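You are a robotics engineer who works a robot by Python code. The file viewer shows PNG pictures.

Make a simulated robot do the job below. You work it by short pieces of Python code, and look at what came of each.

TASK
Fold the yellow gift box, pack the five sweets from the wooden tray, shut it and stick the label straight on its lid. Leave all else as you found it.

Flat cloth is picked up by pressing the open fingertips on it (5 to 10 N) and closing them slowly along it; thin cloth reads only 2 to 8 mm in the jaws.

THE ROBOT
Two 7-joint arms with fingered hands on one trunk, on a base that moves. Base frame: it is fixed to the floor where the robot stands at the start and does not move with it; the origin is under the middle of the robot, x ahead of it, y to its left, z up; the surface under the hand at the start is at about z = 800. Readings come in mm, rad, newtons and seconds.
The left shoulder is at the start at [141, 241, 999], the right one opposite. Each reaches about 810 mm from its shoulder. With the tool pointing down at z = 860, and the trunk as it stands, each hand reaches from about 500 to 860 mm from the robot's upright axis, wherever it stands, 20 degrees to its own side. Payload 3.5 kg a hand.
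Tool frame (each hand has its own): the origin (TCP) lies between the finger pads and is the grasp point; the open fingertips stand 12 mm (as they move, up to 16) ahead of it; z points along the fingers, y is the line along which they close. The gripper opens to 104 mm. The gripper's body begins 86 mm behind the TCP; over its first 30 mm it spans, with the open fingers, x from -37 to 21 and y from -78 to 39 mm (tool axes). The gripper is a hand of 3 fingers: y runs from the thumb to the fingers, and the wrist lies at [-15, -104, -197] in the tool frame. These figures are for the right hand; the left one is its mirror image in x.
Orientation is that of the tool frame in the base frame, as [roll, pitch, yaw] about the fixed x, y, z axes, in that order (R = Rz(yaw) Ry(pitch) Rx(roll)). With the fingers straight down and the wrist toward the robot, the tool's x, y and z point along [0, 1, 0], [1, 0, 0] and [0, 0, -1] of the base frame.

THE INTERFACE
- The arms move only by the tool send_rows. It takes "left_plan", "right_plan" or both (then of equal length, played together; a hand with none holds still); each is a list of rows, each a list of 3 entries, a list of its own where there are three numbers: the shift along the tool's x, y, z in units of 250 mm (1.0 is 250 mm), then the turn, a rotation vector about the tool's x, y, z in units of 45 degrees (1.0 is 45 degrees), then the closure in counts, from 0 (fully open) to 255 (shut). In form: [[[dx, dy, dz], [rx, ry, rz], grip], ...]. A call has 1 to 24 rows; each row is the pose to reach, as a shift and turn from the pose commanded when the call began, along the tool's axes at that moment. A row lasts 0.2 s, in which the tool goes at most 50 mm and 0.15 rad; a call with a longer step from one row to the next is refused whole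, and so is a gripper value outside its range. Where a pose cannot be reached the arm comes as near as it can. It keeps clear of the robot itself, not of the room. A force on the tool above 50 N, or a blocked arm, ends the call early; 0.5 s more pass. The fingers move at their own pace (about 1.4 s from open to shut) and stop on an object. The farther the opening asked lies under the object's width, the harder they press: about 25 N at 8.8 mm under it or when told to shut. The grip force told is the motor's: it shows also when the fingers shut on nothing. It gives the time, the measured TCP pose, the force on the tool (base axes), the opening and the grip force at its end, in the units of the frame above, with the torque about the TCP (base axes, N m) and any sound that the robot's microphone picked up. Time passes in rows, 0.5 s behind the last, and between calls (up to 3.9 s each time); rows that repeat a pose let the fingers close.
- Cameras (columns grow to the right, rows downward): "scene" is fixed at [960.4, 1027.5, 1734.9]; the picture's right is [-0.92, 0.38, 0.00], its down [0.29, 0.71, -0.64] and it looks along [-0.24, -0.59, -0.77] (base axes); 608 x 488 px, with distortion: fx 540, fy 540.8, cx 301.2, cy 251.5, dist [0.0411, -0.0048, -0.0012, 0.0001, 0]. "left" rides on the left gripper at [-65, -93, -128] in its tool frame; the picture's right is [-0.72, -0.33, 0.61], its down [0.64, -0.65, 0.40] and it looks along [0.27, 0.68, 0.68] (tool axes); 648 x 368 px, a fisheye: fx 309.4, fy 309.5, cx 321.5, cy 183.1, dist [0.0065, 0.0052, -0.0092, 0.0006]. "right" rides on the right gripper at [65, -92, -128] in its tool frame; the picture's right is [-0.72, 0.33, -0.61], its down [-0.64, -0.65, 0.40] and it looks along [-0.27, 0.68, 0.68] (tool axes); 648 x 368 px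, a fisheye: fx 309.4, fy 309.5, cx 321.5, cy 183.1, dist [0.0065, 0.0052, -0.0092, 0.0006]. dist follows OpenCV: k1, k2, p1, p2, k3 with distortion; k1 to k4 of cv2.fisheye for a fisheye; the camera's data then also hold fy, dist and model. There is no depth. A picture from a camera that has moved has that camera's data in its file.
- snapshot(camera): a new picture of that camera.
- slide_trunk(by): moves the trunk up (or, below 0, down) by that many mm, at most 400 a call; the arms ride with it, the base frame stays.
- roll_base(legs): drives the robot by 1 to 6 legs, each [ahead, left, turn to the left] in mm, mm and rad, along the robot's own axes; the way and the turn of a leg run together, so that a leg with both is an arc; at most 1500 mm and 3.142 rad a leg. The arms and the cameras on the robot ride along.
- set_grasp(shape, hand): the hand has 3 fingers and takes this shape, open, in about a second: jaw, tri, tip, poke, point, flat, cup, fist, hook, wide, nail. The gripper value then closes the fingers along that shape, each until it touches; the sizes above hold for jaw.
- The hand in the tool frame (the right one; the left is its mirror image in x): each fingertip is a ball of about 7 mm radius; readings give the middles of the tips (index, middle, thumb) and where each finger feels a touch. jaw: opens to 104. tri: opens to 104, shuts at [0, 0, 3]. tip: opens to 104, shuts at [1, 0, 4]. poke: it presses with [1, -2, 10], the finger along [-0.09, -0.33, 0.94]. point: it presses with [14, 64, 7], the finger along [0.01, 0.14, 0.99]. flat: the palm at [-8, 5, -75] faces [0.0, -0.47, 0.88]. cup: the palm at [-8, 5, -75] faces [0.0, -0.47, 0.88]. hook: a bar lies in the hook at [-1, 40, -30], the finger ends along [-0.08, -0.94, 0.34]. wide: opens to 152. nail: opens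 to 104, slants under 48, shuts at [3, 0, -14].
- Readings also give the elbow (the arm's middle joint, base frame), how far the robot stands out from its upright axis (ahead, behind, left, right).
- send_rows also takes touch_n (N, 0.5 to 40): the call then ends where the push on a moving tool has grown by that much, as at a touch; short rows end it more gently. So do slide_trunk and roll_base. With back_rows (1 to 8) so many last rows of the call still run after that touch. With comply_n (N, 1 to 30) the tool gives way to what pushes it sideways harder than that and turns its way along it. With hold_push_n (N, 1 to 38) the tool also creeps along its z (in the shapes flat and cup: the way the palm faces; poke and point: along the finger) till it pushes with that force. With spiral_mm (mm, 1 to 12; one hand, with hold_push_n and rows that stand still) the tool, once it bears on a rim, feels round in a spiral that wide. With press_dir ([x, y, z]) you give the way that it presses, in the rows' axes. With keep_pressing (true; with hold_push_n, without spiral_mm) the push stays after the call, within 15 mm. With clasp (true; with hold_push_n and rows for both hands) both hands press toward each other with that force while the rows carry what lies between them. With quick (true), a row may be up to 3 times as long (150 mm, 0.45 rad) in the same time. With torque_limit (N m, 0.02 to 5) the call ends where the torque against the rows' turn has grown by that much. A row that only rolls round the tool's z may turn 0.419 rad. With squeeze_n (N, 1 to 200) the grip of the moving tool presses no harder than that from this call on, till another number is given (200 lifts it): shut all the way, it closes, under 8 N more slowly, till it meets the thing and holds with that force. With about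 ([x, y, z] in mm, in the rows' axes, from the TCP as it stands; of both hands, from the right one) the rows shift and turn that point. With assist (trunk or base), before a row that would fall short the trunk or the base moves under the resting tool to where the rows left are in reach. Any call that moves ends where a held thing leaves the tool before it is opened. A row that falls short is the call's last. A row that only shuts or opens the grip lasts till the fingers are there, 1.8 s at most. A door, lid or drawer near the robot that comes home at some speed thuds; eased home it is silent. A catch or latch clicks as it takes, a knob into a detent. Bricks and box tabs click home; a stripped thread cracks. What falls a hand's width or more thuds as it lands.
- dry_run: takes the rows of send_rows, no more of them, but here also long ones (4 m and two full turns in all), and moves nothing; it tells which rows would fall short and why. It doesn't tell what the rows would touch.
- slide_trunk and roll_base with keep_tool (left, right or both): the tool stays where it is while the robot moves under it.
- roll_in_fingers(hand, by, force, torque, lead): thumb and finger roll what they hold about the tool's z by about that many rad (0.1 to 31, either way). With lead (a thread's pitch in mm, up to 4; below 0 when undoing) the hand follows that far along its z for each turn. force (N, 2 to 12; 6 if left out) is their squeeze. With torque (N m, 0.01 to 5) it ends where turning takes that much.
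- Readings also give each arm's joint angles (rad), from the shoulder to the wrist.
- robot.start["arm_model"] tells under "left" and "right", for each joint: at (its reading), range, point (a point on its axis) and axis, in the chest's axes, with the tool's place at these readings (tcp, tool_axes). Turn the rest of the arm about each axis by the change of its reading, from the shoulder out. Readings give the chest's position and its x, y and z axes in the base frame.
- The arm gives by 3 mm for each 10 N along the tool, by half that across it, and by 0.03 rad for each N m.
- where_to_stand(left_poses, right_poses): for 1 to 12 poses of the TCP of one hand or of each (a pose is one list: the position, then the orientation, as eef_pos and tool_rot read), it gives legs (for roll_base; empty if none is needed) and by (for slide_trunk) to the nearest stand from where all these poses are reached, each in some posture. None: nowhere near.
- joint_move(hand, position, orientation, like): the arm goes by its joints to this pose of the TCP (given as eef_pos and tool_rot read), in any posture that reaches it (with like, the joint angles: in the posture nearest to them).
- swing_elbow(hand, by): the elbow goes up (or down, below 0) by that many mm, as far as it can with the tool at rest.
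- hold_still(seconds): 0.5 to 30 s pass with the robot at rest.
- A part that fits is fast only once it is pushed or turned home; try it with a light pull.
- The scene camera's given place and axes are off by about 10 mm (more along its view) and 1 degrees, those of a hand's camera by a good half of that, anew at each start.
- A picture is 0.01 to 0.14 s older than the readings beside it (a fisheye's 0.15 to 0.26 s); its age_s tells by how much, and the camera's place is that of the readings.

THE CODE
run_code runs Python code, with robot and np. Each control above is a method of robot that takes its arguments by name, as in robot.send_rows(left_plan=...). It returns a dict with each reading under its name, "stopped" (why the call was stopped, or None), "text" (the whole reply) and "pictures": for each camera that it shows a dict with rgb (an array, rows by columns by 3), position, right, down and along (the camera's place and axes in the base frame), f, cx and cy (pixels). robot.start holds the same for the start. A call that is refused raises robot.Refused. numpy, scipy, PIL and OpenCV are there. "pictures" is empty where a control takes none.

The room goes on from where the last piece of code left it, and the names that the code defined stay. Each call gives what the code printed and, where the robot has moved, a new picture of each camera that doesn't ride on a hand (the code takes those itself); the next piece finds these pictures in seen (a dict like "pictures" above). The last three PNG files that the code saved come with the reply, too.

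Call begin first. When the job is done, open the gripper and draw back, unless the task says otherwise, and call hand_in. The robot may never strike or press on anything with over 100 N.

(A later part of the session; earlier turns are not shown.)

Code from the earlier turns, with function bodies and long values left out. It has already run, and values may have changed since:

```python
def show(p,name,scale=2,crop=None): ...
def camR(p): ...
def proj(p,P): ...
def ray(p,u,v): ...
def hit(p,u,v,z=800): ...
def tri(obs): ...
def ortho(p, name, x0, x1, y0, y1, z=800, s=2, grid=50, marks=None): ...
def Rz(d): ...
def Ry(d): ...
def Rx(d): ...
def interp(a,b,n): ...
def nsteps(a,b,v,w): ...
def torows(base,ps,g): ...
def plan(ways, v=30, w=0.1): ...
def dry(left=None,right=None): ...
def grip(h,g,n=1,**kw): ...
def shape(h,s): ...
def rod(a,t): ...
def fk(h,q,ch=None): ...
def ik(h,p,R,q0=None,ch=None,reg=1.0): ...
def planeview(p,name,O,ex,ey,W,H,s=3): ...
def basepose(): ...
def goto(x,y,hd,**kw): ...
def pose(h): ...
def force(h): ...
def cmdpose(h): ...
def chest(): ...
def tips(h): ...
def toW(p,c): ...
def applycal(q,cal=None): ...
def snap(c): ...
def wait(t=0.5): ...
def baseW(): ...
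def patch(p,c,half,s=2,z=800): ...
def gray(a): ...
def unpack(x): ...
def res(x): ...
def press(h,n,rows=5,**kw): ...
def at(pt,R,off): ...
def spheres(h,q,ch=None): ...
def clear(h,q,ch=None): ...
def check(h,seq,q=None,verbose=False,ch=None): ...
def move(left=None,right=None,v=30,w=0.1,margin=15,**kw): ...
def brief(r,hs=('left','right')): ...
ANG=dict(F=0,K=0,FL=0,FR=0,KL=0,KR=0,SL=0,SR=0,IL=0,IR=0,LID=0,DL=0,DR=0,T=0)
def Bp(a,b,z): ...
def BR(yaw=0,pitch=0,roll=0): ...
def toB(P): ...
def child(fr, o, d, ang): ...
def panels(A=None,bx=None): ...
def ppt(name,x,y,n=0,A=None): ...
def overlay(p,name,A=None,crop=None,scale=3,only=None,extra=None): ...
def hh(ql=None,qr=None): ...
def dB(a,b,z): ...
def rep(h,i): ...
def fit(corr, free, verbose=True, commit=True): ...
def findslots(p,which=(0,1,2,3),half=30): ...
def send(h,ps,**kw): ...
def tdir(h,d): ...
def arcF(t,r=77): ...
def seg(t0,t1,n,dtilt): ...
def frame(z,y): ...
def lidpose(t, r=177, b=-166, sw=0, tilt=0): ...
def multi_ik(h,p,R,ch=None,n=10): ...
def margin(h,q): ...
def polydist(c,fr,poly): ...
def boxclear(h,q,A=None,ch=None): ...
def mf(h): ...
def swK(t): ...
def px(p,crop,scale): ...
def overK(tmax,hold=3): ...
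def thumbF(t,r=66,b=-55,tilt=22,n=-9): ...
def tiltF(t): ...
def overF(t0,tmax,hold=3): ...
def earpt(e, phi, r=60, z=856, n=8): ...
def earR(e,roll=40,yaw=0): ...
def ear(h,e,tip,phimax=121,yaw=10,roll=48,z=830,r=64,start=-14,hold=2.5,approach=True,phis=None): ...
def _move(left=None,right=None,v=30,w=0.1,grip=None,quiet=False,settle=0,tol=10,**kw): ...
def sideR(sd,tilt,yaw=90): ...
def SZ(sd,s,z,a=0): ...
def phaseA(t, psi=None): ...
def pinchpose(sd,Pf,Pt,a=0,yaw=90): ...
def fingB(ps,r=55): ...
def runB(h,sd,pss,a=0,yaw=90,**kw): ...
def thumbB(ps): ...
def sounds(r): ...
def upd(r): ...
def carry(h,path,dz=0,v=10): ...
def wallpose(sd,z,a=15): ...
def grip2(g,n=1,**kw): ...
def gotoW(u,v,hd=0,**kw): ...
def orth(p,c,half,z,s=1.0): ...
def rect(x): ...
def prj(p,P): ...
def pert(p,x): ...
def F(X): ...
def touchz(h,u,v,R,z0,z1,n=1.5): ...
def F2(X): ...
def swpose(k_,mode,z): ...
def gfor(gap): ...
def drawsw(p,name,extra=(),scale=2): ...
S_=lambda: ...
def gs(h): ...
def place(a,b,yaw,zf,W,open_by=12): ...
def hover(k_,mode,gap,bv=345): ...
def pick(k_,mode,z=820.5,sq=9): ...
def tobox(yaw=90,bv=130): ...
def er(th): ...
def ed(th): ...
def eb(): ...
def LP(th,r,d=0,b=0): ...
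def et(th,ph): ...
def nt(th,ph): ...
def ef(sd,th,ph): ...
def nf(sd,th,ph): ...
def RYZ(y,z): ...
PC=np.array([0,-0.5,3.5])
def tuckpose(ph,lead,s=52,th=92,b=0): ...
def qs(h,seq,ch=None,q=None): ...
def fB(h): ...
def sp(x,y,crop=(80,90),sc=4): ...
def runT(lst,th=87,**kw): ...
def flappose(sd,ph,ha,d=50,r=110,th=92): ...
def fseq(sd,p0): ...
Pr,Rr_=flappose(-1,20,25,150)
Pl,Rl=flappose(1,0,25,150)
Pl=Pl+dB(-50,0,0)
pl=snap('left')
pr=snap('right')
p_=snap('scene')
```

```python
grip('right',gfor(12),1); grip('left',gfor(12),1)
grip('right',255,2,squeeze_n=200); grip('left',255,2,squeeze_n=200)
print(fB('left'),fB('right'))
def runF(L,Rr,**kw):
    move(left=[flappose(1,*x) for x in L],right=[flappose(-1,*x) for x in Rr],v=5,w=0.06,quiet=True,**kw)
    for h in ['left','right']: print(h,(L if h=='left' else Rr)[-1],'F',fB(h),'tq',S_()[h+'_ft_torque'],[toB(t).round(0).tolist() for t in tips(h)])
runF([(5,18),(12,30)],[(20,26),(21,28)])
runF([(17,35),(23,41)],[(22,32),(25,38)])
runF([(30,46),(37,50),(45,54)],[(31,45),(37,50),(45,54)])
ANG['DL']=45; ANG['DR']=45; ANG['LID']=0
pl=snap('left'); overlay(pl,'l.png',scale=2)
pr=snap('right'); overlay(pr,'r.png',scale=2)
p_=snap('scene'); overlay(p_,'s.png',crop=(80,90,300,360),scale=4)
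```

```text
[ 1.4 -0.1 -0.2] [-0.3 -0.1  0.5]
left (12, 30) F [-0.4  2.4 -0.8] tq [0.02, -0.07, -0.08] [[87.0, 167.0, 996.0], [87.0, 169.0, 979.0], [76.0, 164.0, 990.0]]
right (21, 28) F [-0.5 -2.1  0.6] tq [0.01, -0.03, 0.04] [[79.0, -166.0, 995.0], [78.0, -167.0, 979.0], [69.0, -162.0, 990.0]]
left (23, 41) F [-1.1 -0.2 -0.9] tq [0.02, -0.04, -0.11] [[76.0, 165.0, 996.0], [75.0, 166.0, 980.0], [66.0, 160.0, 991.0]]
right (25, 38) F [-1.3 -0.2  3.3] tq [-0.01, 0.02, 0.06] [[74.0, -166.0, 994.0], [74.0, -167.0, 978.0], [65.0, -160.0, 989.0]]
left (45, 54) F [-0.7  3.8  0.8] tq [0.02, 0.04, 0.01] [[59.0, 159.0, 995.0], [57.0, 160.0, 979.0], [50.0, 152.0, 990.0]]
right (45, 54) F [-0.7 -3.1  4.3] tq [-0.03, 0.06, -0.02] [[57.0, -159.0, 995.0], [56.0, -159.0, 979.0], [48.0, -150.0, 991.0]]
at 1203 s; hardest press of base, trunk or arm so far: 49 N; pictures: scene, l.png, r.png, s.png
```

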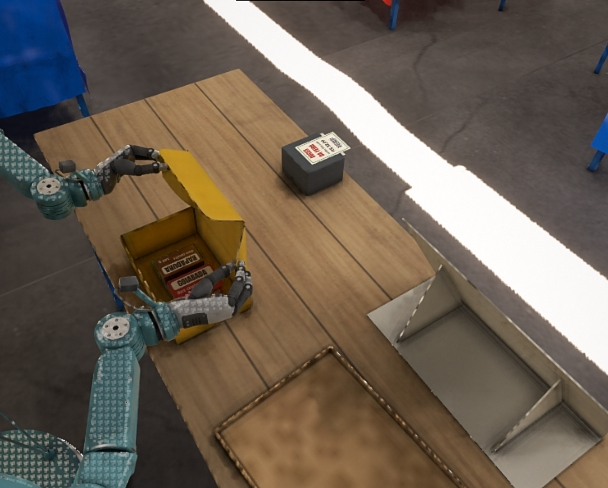

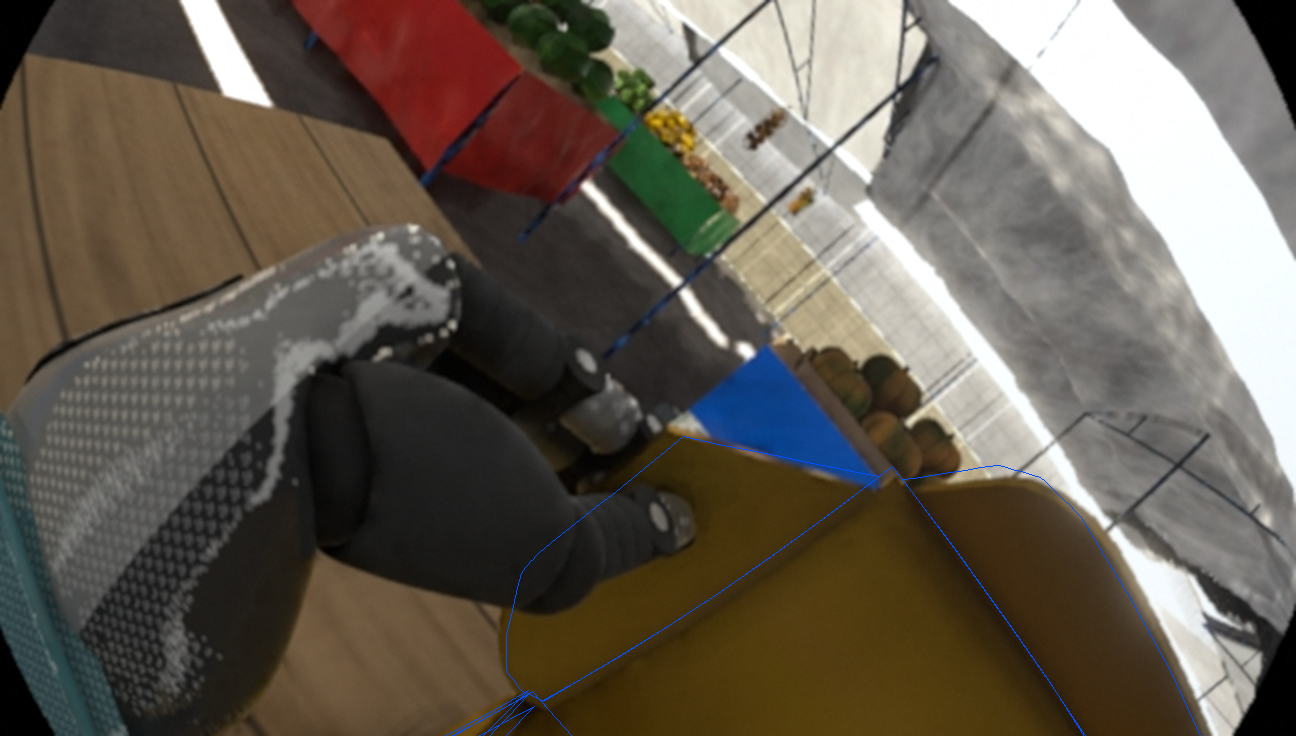

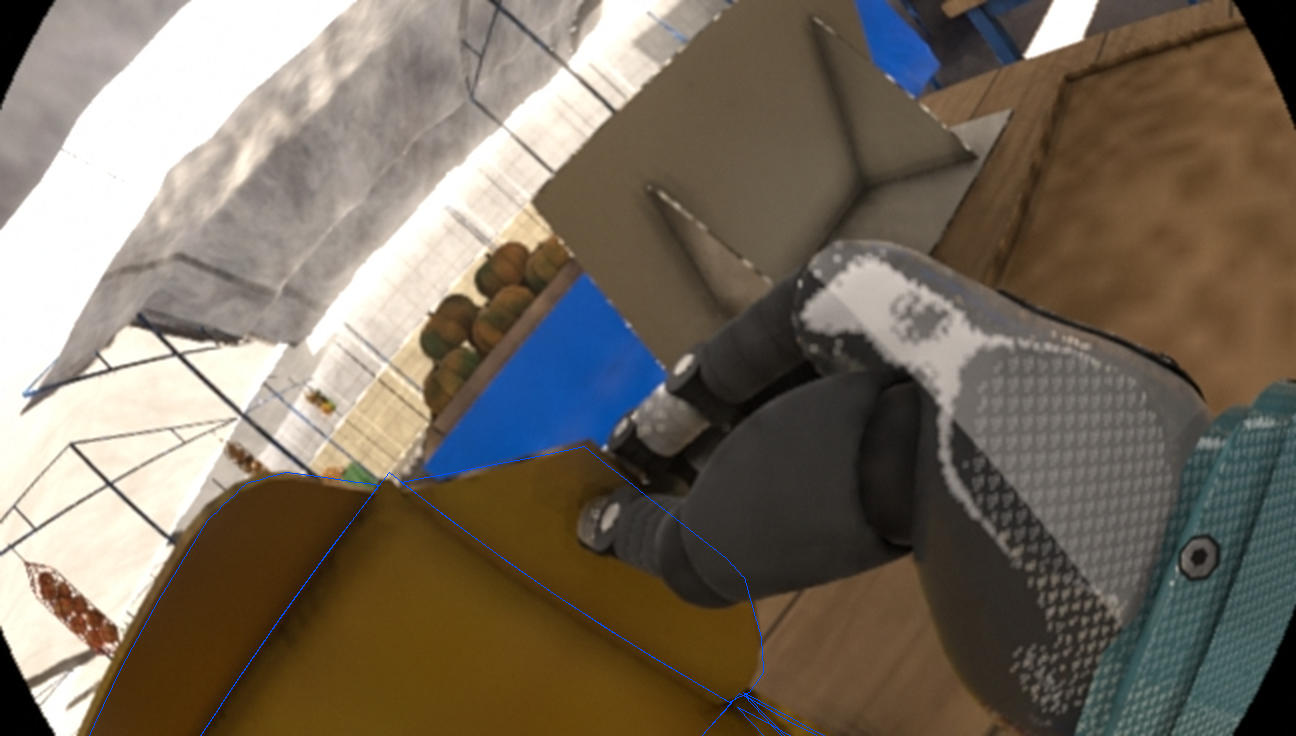

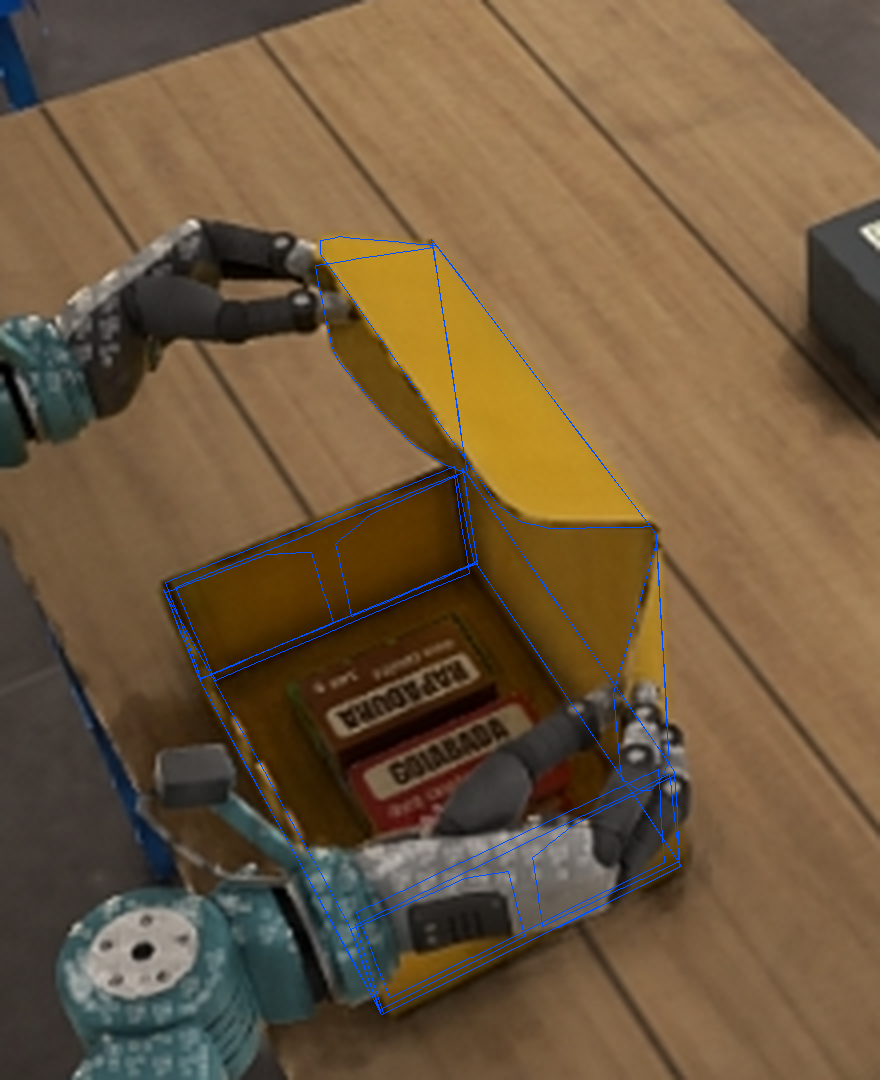

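```python
runF([(53,58),(62,62)],[(53,58),(62,62)],squeeze_n=12)
runF([(70,65),(78,68)],[(70,65),(78,68)])
grip('right',gfor(8),2); grip('left',gfor(8),2)
print(fB('left'),fB('right'),gs('left'),gs('right'))
runF([(78,68,42,122)],[(78,68,42,122)])
grip('right',255,2,squeeze_n=14); grip('left',255,2,squeeze_n=14)
print(fB('left'),fB('right'),gs('left'),gs('right'))
ANG['DL']=78; ANG['DR']=78
pl=snap('left'); overlay(pl,'l.png',scale=2)
pr=snap('right'); overlay(pr,'r.png',scale=2)
p_=snap('scene'); overlay(p_,'s.png',crop=(80,90,300,360),scale=4)
```

```text
left (62, 62) F [-1.3  3.4 -0.5] tq [-0.01, 0.0, 0.01] [[49.0, 145.0, 997.0], [47.0, 146.0, 979.0], [41.0, 135.0, 991.0]]
right (62, 62) F [-1.8 -2.8  4.9] tq [0.03, 0.02, -0.03] [[49.0, -146.0, 995.0], [48.0, -146.0, 979.0], [42.0, -135.0, 990.0]]
left (78, 68) F [-1.2  3.5  1.4] tq [0.0, -0.01, 0.08] [[44.0, 132.0, 996.0], [41.0, 132.0, 979.0], [37.0, 121.0, 992.0]]
right (78, 68) F [-0.4 -3.3  4.3] tq [0.01, 0.01, -0.03] [[44.0, -135.0, 997.0], [42.0, -135.0, 980.0], [37.0, -123.0, 991.0]]
[-0.2  2.   0.4] [-0.  -1.4 -1.8] (9.7, 0.0, array([ 0.2, -2. ,  0.4])) (7.7, 0.0, array([ 0.1,  1.4, -1.8]))
left (78, 68, 42, 122) F [-0.1  0.5 -0.2] tq [0.02, 0.03, 0.0] [[54.0, 134.0, 1006.0], [54.0, 135.0, 990.0], [45.0, 112.0, 1000.0]]
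right (78, 68, 42, 122) F [ 0.2 -1.4 -0.5] tq [0.0, 0.0, 0.02] [[58.0, -135.0, 1007.0], [55.0, -133.0, 990.0], [48.0, -114.0, 1000.0]]
[1.3 1.9 0.2] [-0.8 -2.9  0.1] (4.3, 13.7, array([-1.4, -1.9,  0.2])) (4.4, 13.6, array([0.8, 2.9, 0.1]))
at 1214 s; hardest press of base, trunk or arm so far: 49 N; pictures: scene, l.png, r.png, s.png
```

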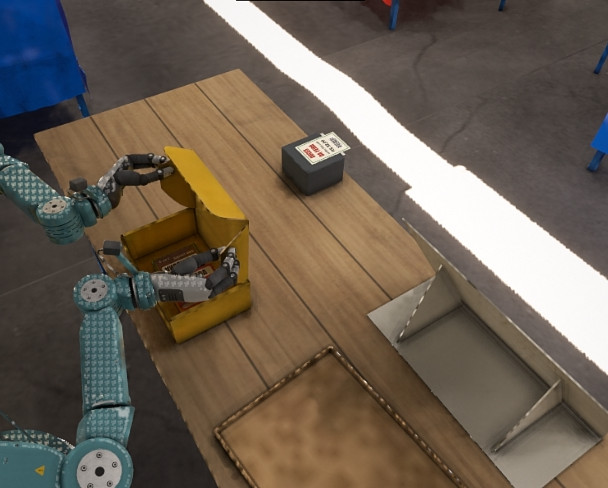

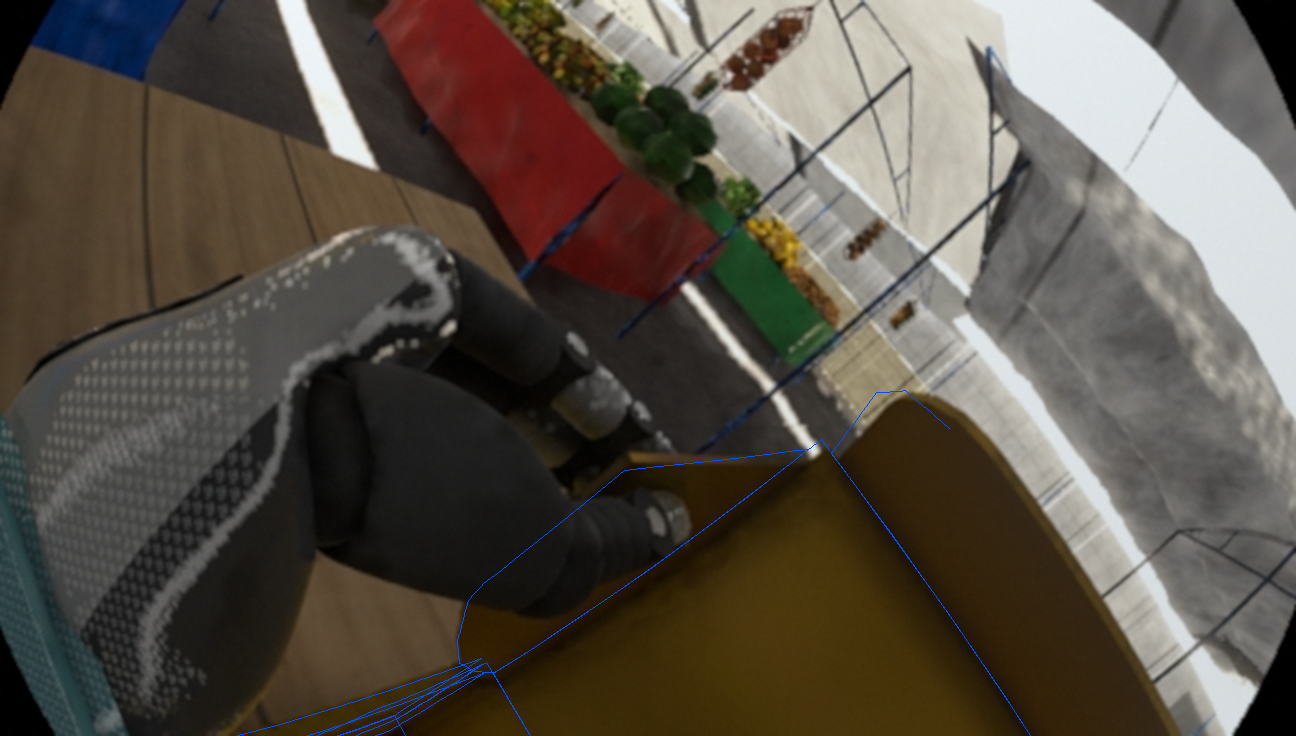

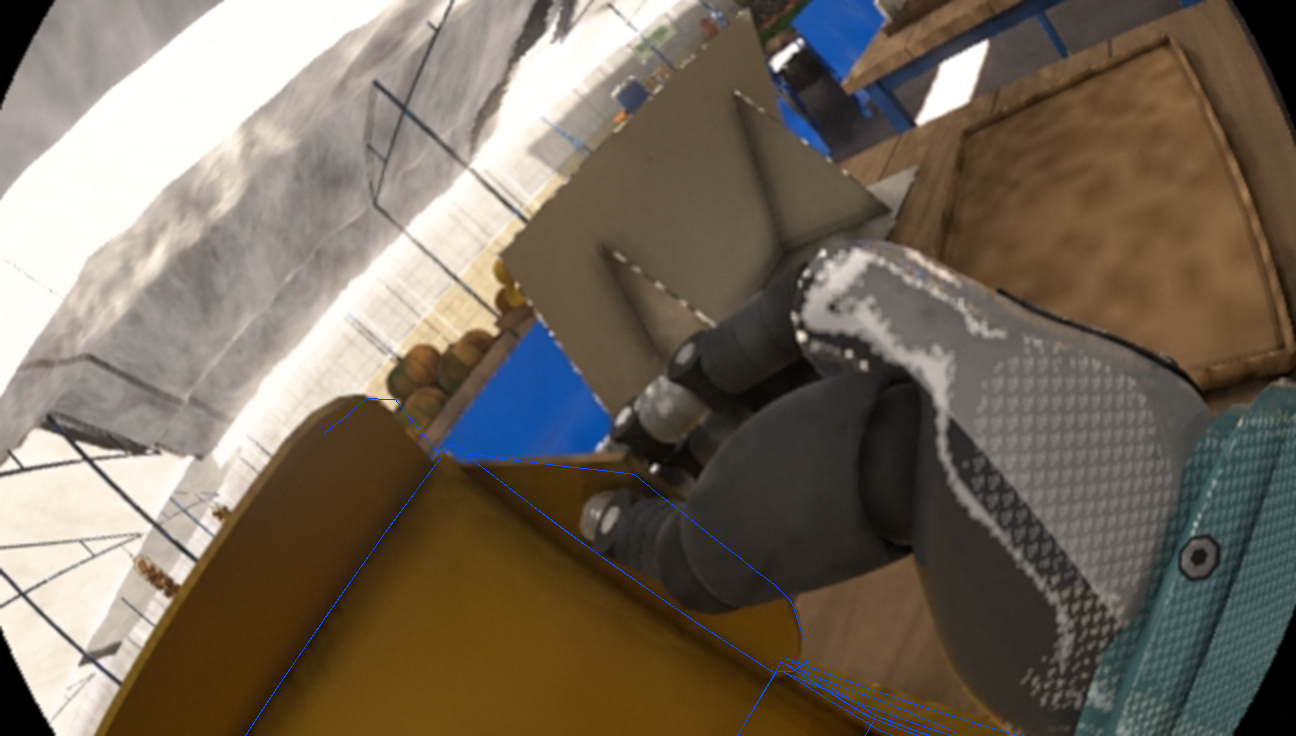

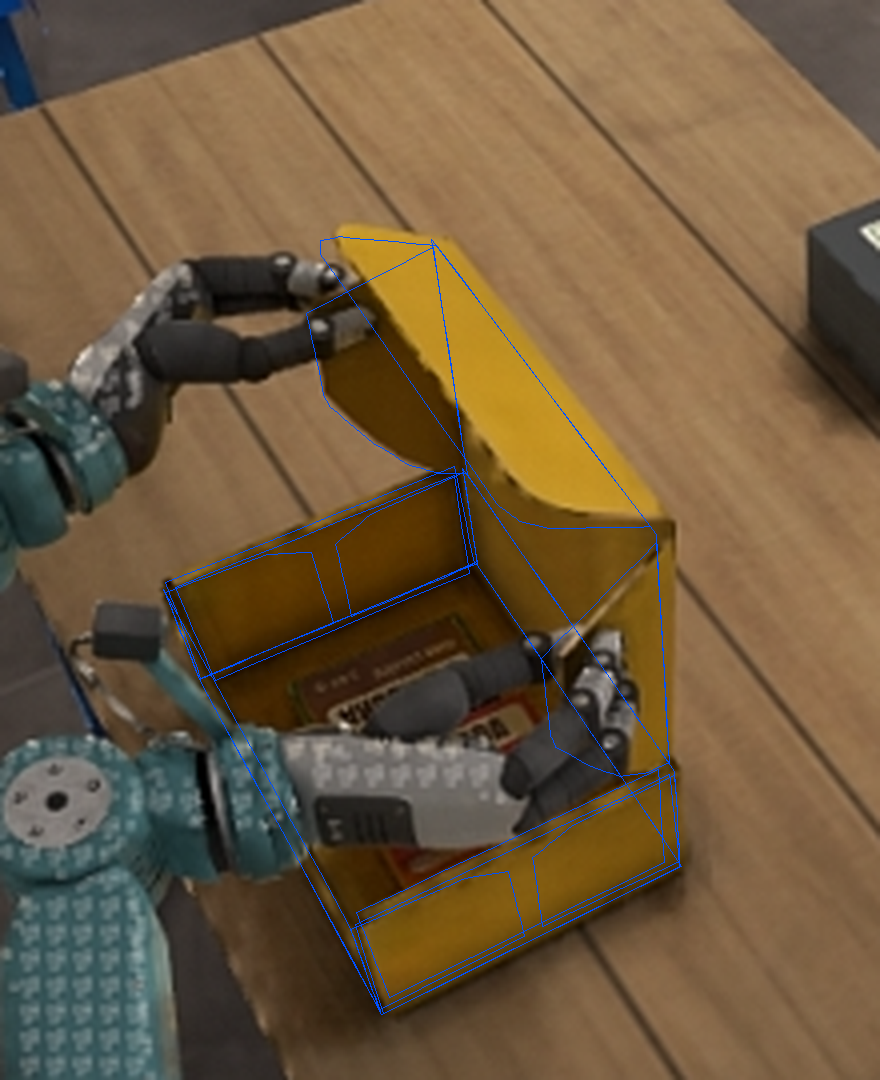

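```python
def flapC(sd,ph,th,ha=70,d=47,r=118.5,thh=92):
    R=RYZ(nf(sd,thh,ha),-ef(sd,thh,ha)); return LP(th,r,0,sd*116.5)+d*ef(sd,th,ph)-R@PC,R
def runC(lst,v=5,**kw):
    move(left=[flapC(1,*x) for x in lst],right=[flapC(-1,*x) for x in lst],v=v,w=0.06,quiet=True,**kw)
    for h in ['left','right']: print(h,lst[-1],'F',fB(h),'gap',gs(h)[0],[toB(t).round(0).tolist() for t in tips(h)])
print(toB(flapC(1,80,95.4,68)[0]),toB(pose('left')[0]),toB(pose('right')[0]))
runC([(88,95),(97,94)])
runC([(97,89),(97,84)])
ANG['DL']=97; ANG['DR']=97; ANG['LID']=8
pl=snap('left'); overlay(pl,'l.png',scale=2)
pr=snap('right'); overlay(pr,'r.png',scale=2)
p_=snap('scene'); overlay(p_,'s.png',crop=(80,90,300,360),scale=4)
```

```text
[  47.7  126.4 1000.4] [  46.8  126.9 1000.5] [  46.5 -125.3  998.2]
left (97, 94) F [1.3 5.7 1.3] gap 4.6 [[50.0, 122.0, 1006.0], [52.0, 123.0, 990.0], [45.0, 109.0, 1001.0]]
right (97, 94) F [-1.3 -3.  -1.9] gap 4.0 [[51.0, -122.0, 1005.0], [50.0, -123.0, 988.0], [44.0, -109.0, 999.0]]
left (97, 84) F [0.7 4.2 4.7] gap 4.8 [[30.0, 121.0, 998.0], [32.0, 121.0, 982.0], [25.0, 107.0, 993.0]]
right (97, 84) F [-0.1 -4.4 -0.1] gap 4.0 [[31.0, -120.0, 997.0], [30.0, -121.0, 981.0], [24.0, -107.0, 992.0]]
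at 1217 s; hardest press of base, trunk or arm so far: 49 N; pictures: scene, l.png, r.png, s.png
```

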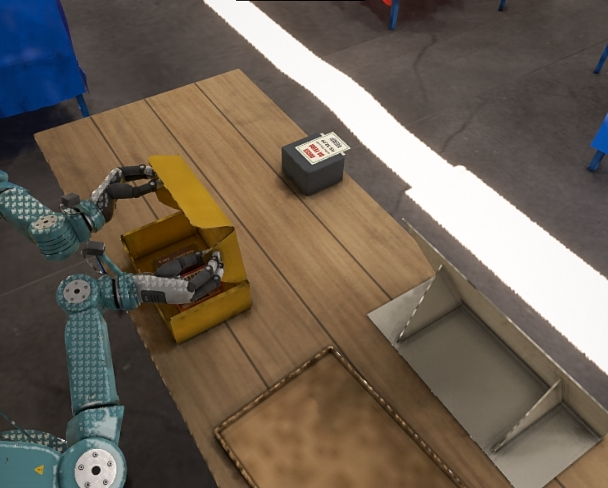

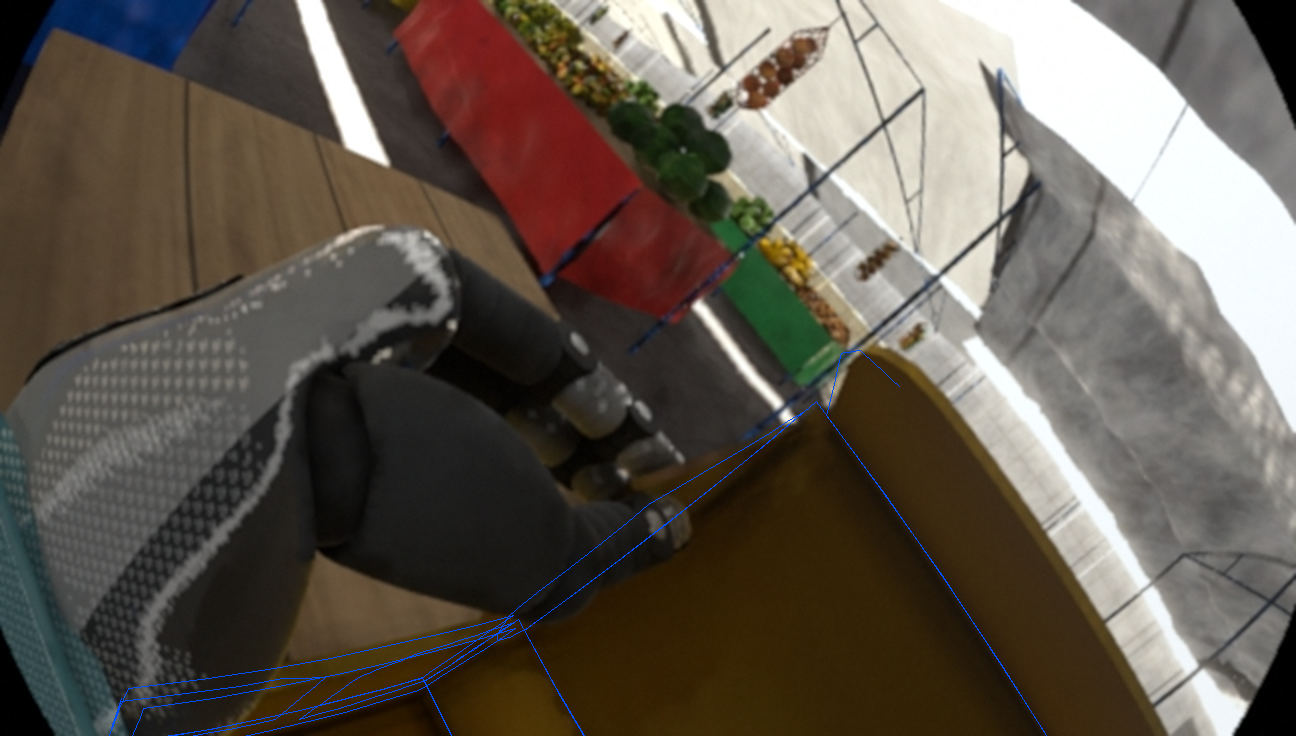

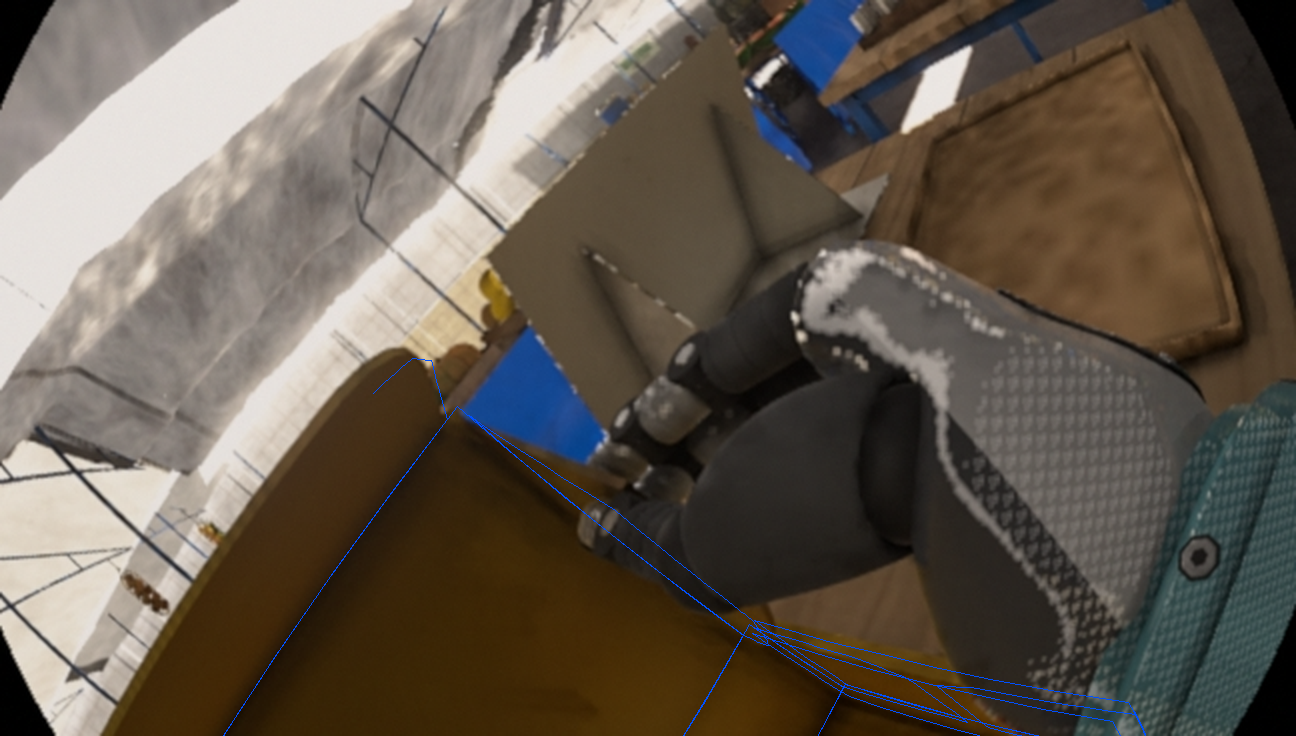

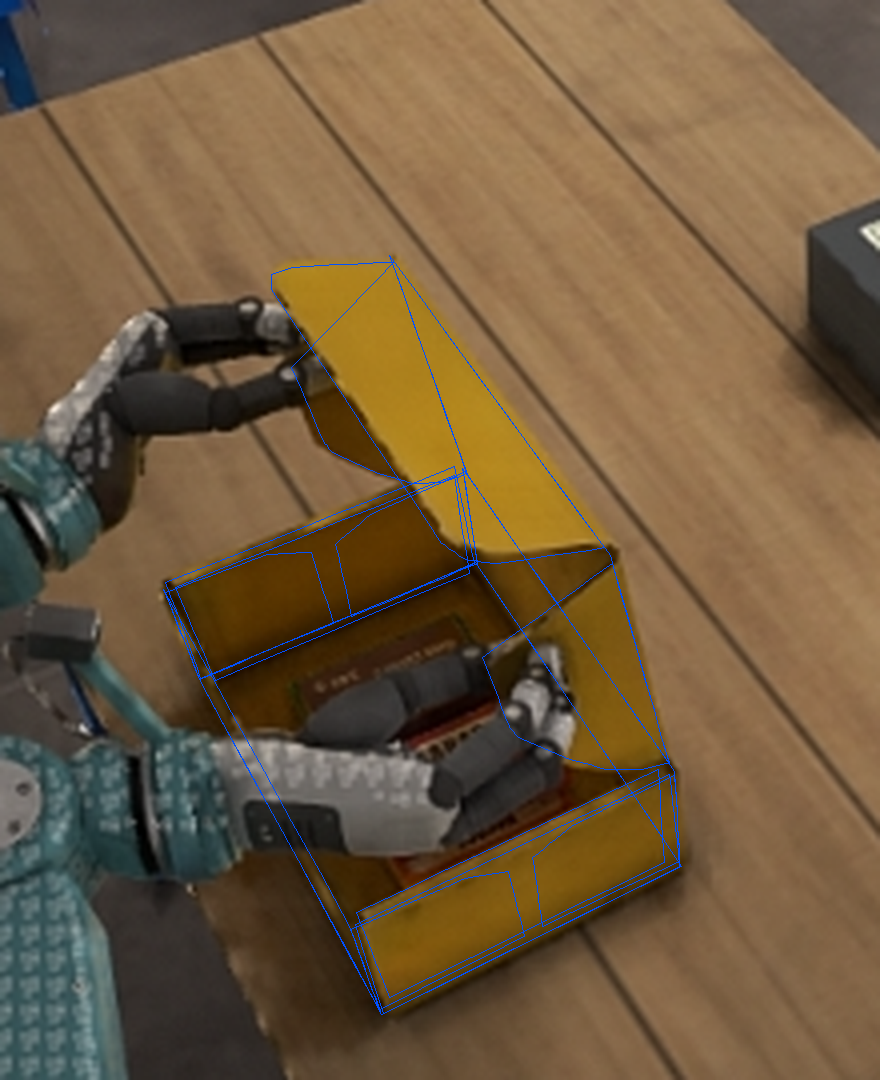

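```python
runC([(98,78),(98,73)])
runC([(98,68),(98,62)])
ANG['DL']=94; ANG['DR']=94; ANG['LID']=30
pl=snap('left'); overlay(pl,'l.png',scale=2)
pr=snap('right'); overlay(pr,'r.png',scale=2)
p_=snap('scene'); overlay(p_,'s.png',crop=(80,120,300,360),scale=4)
```

```text
left (98, 73) F [0.4 4.  7. ] gap 4.5 [[8.0, 121.0, 985.0], [9.0, 121.0, 970.0], [2.0, 107.0, 980.0]]
right (98, 73) F [-0.4 -3.6  0.3] gap 4.2 [[7.0, -119.0, 986.0], [8.0, -120.0, 969.0], [2.0, -107.0, 980.0]]
left (98, 62) F [-2.6  4.1  7.2] gap 4.2 [[-9.0, 119.0, 970.0], [-8.0, 119.0, 953.0], [-15.0, 106.0, 964.0]]
right (98, 62) F [-0.6 -3.8  2.6] gap 4.2 [[-10.0, -118.0, 967.0], [-10.0, -119.0, 950.0], [-16.0, -106.0, 960.0]]
at 1220 s; hardest press of base, trunk or arm so far: 49 N; pictures: scene, l.png, r.png, s.png
```

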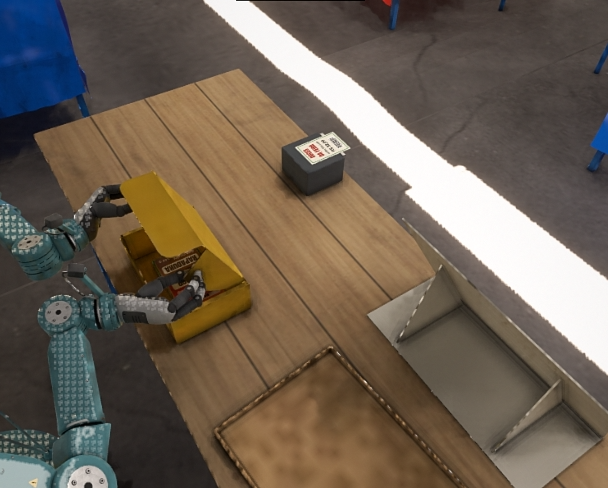

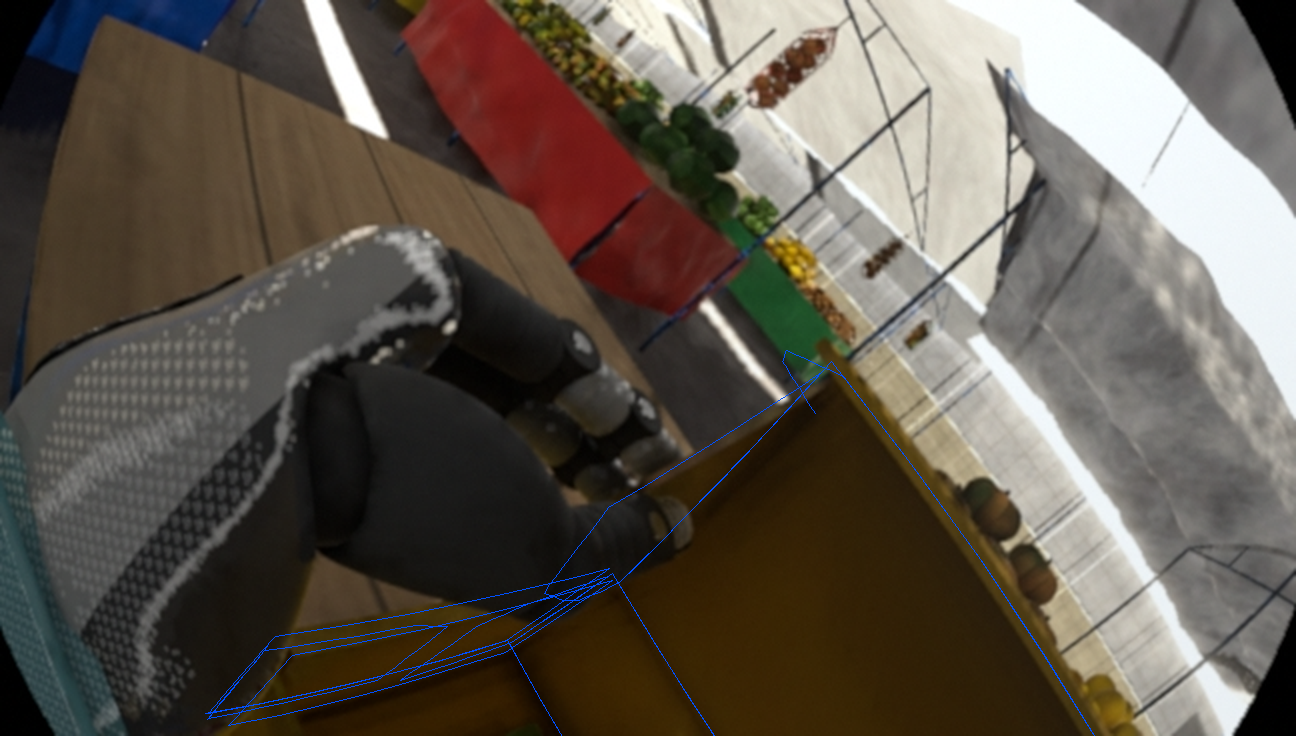

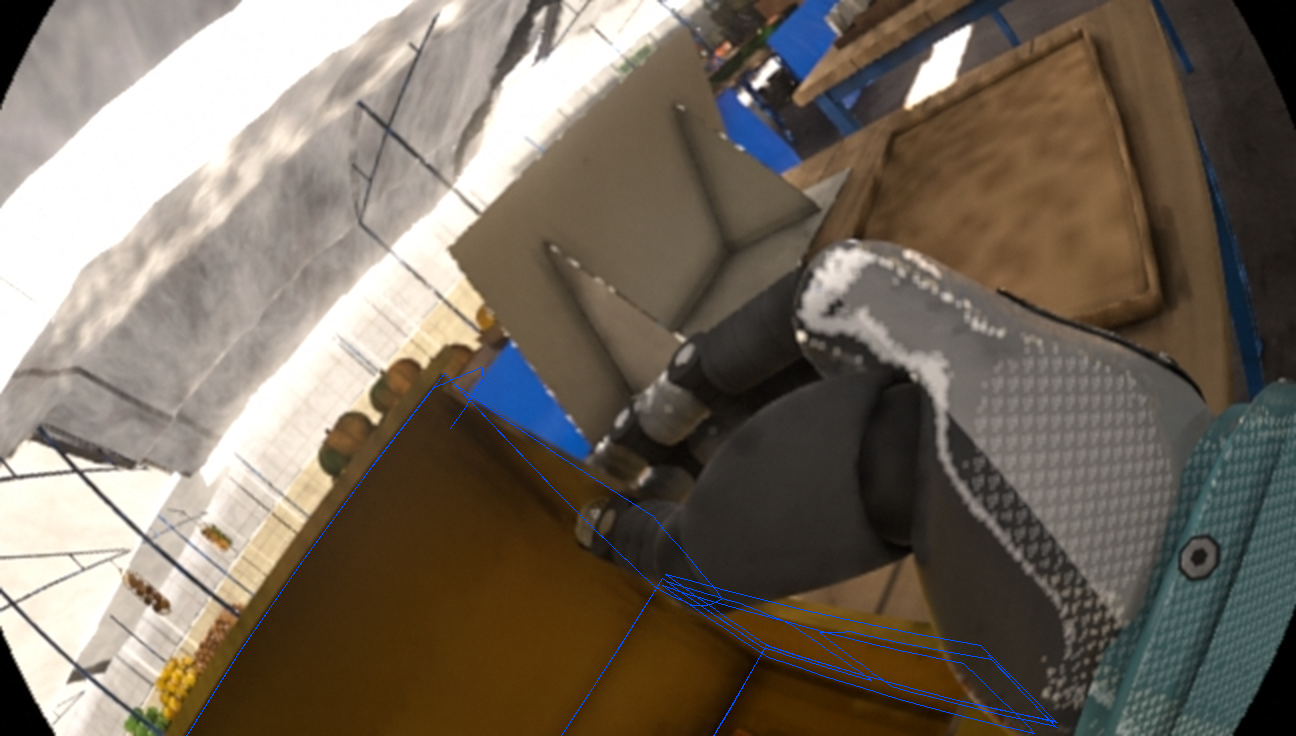

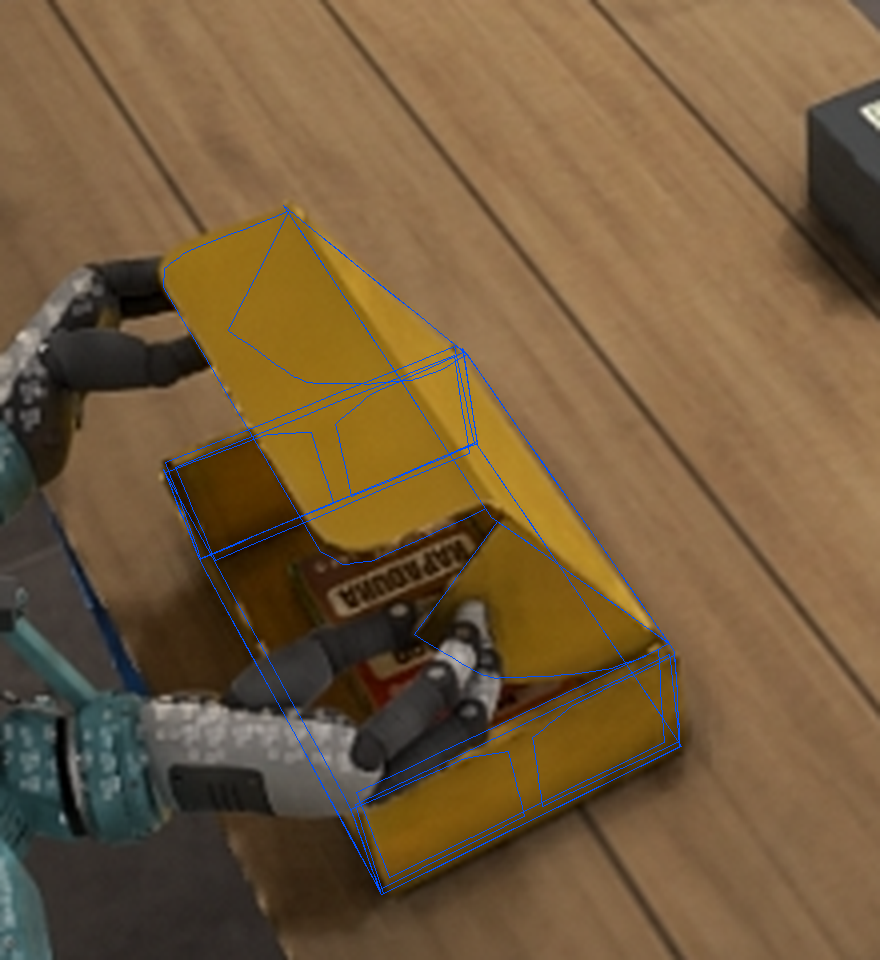

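```python
for ths in [(58,55),(51,48),(44,41)]:
    runC([(98,t) for t in ths],v=4)
    if fB('left')[2]+fB('right')[2]>20: break
ANG['LID']=92-ths[-1]
pl=snap('left'); overlay(pl,'l.png',scale=2)
pr=snap('right'); overlay(pr,'r.png',scale=2)
p_=snap('scene'); show(p_,'s.png',crop=(80,160,300,360),scale=5)
```

```text
left (98, 55) F [-1.3  4.2  7.9] gap 4.5 [[-19.0, 121.0, 957.0], [-18.0, 121.0, 940.0], [-25.0, 108.0, 950.0]]
right (98, 55) F [-2.2 -3.5  0.9] gap 4.3 [[-17.0, -119.0, 957.0], [-17.0, -120.0, 940.0], [-23.0, -107.0, 951.0]]
left (98, 48) F [-3.7  4.4  6.3] gap 4.6 [[-27.0, 119.0, 941.0], [-27.0, 119.0, 924.0], [-33.0, 106.0, 935.0]]
right (98, 48) F [-2.3 -4.   2.2] gap 4.3 [[-28.0, -119.0, 942.0], [-28.0, -120.0, 924.0], [-34.0, -107.0, 935.0]]
left (98, 41) F [-3.   3.7  3.2] gap 4.5 [[-32.0, 120.0, 926.0], [-31.0, 120.0, 909.0], [-38.0, 107.0, 920.0]]
right (98, 41) F [-1.2 -2.8  2.4] gap 4.3 [[-32.0, -118.0, 928.0], [-31.0, -119.0, 910.0], [-37.0, -106.0, 923.0]]
at 1224 s; hardest press of base, trunk or arm so far: 49 N; pictures: scene, l.png, r.png, s.png
```

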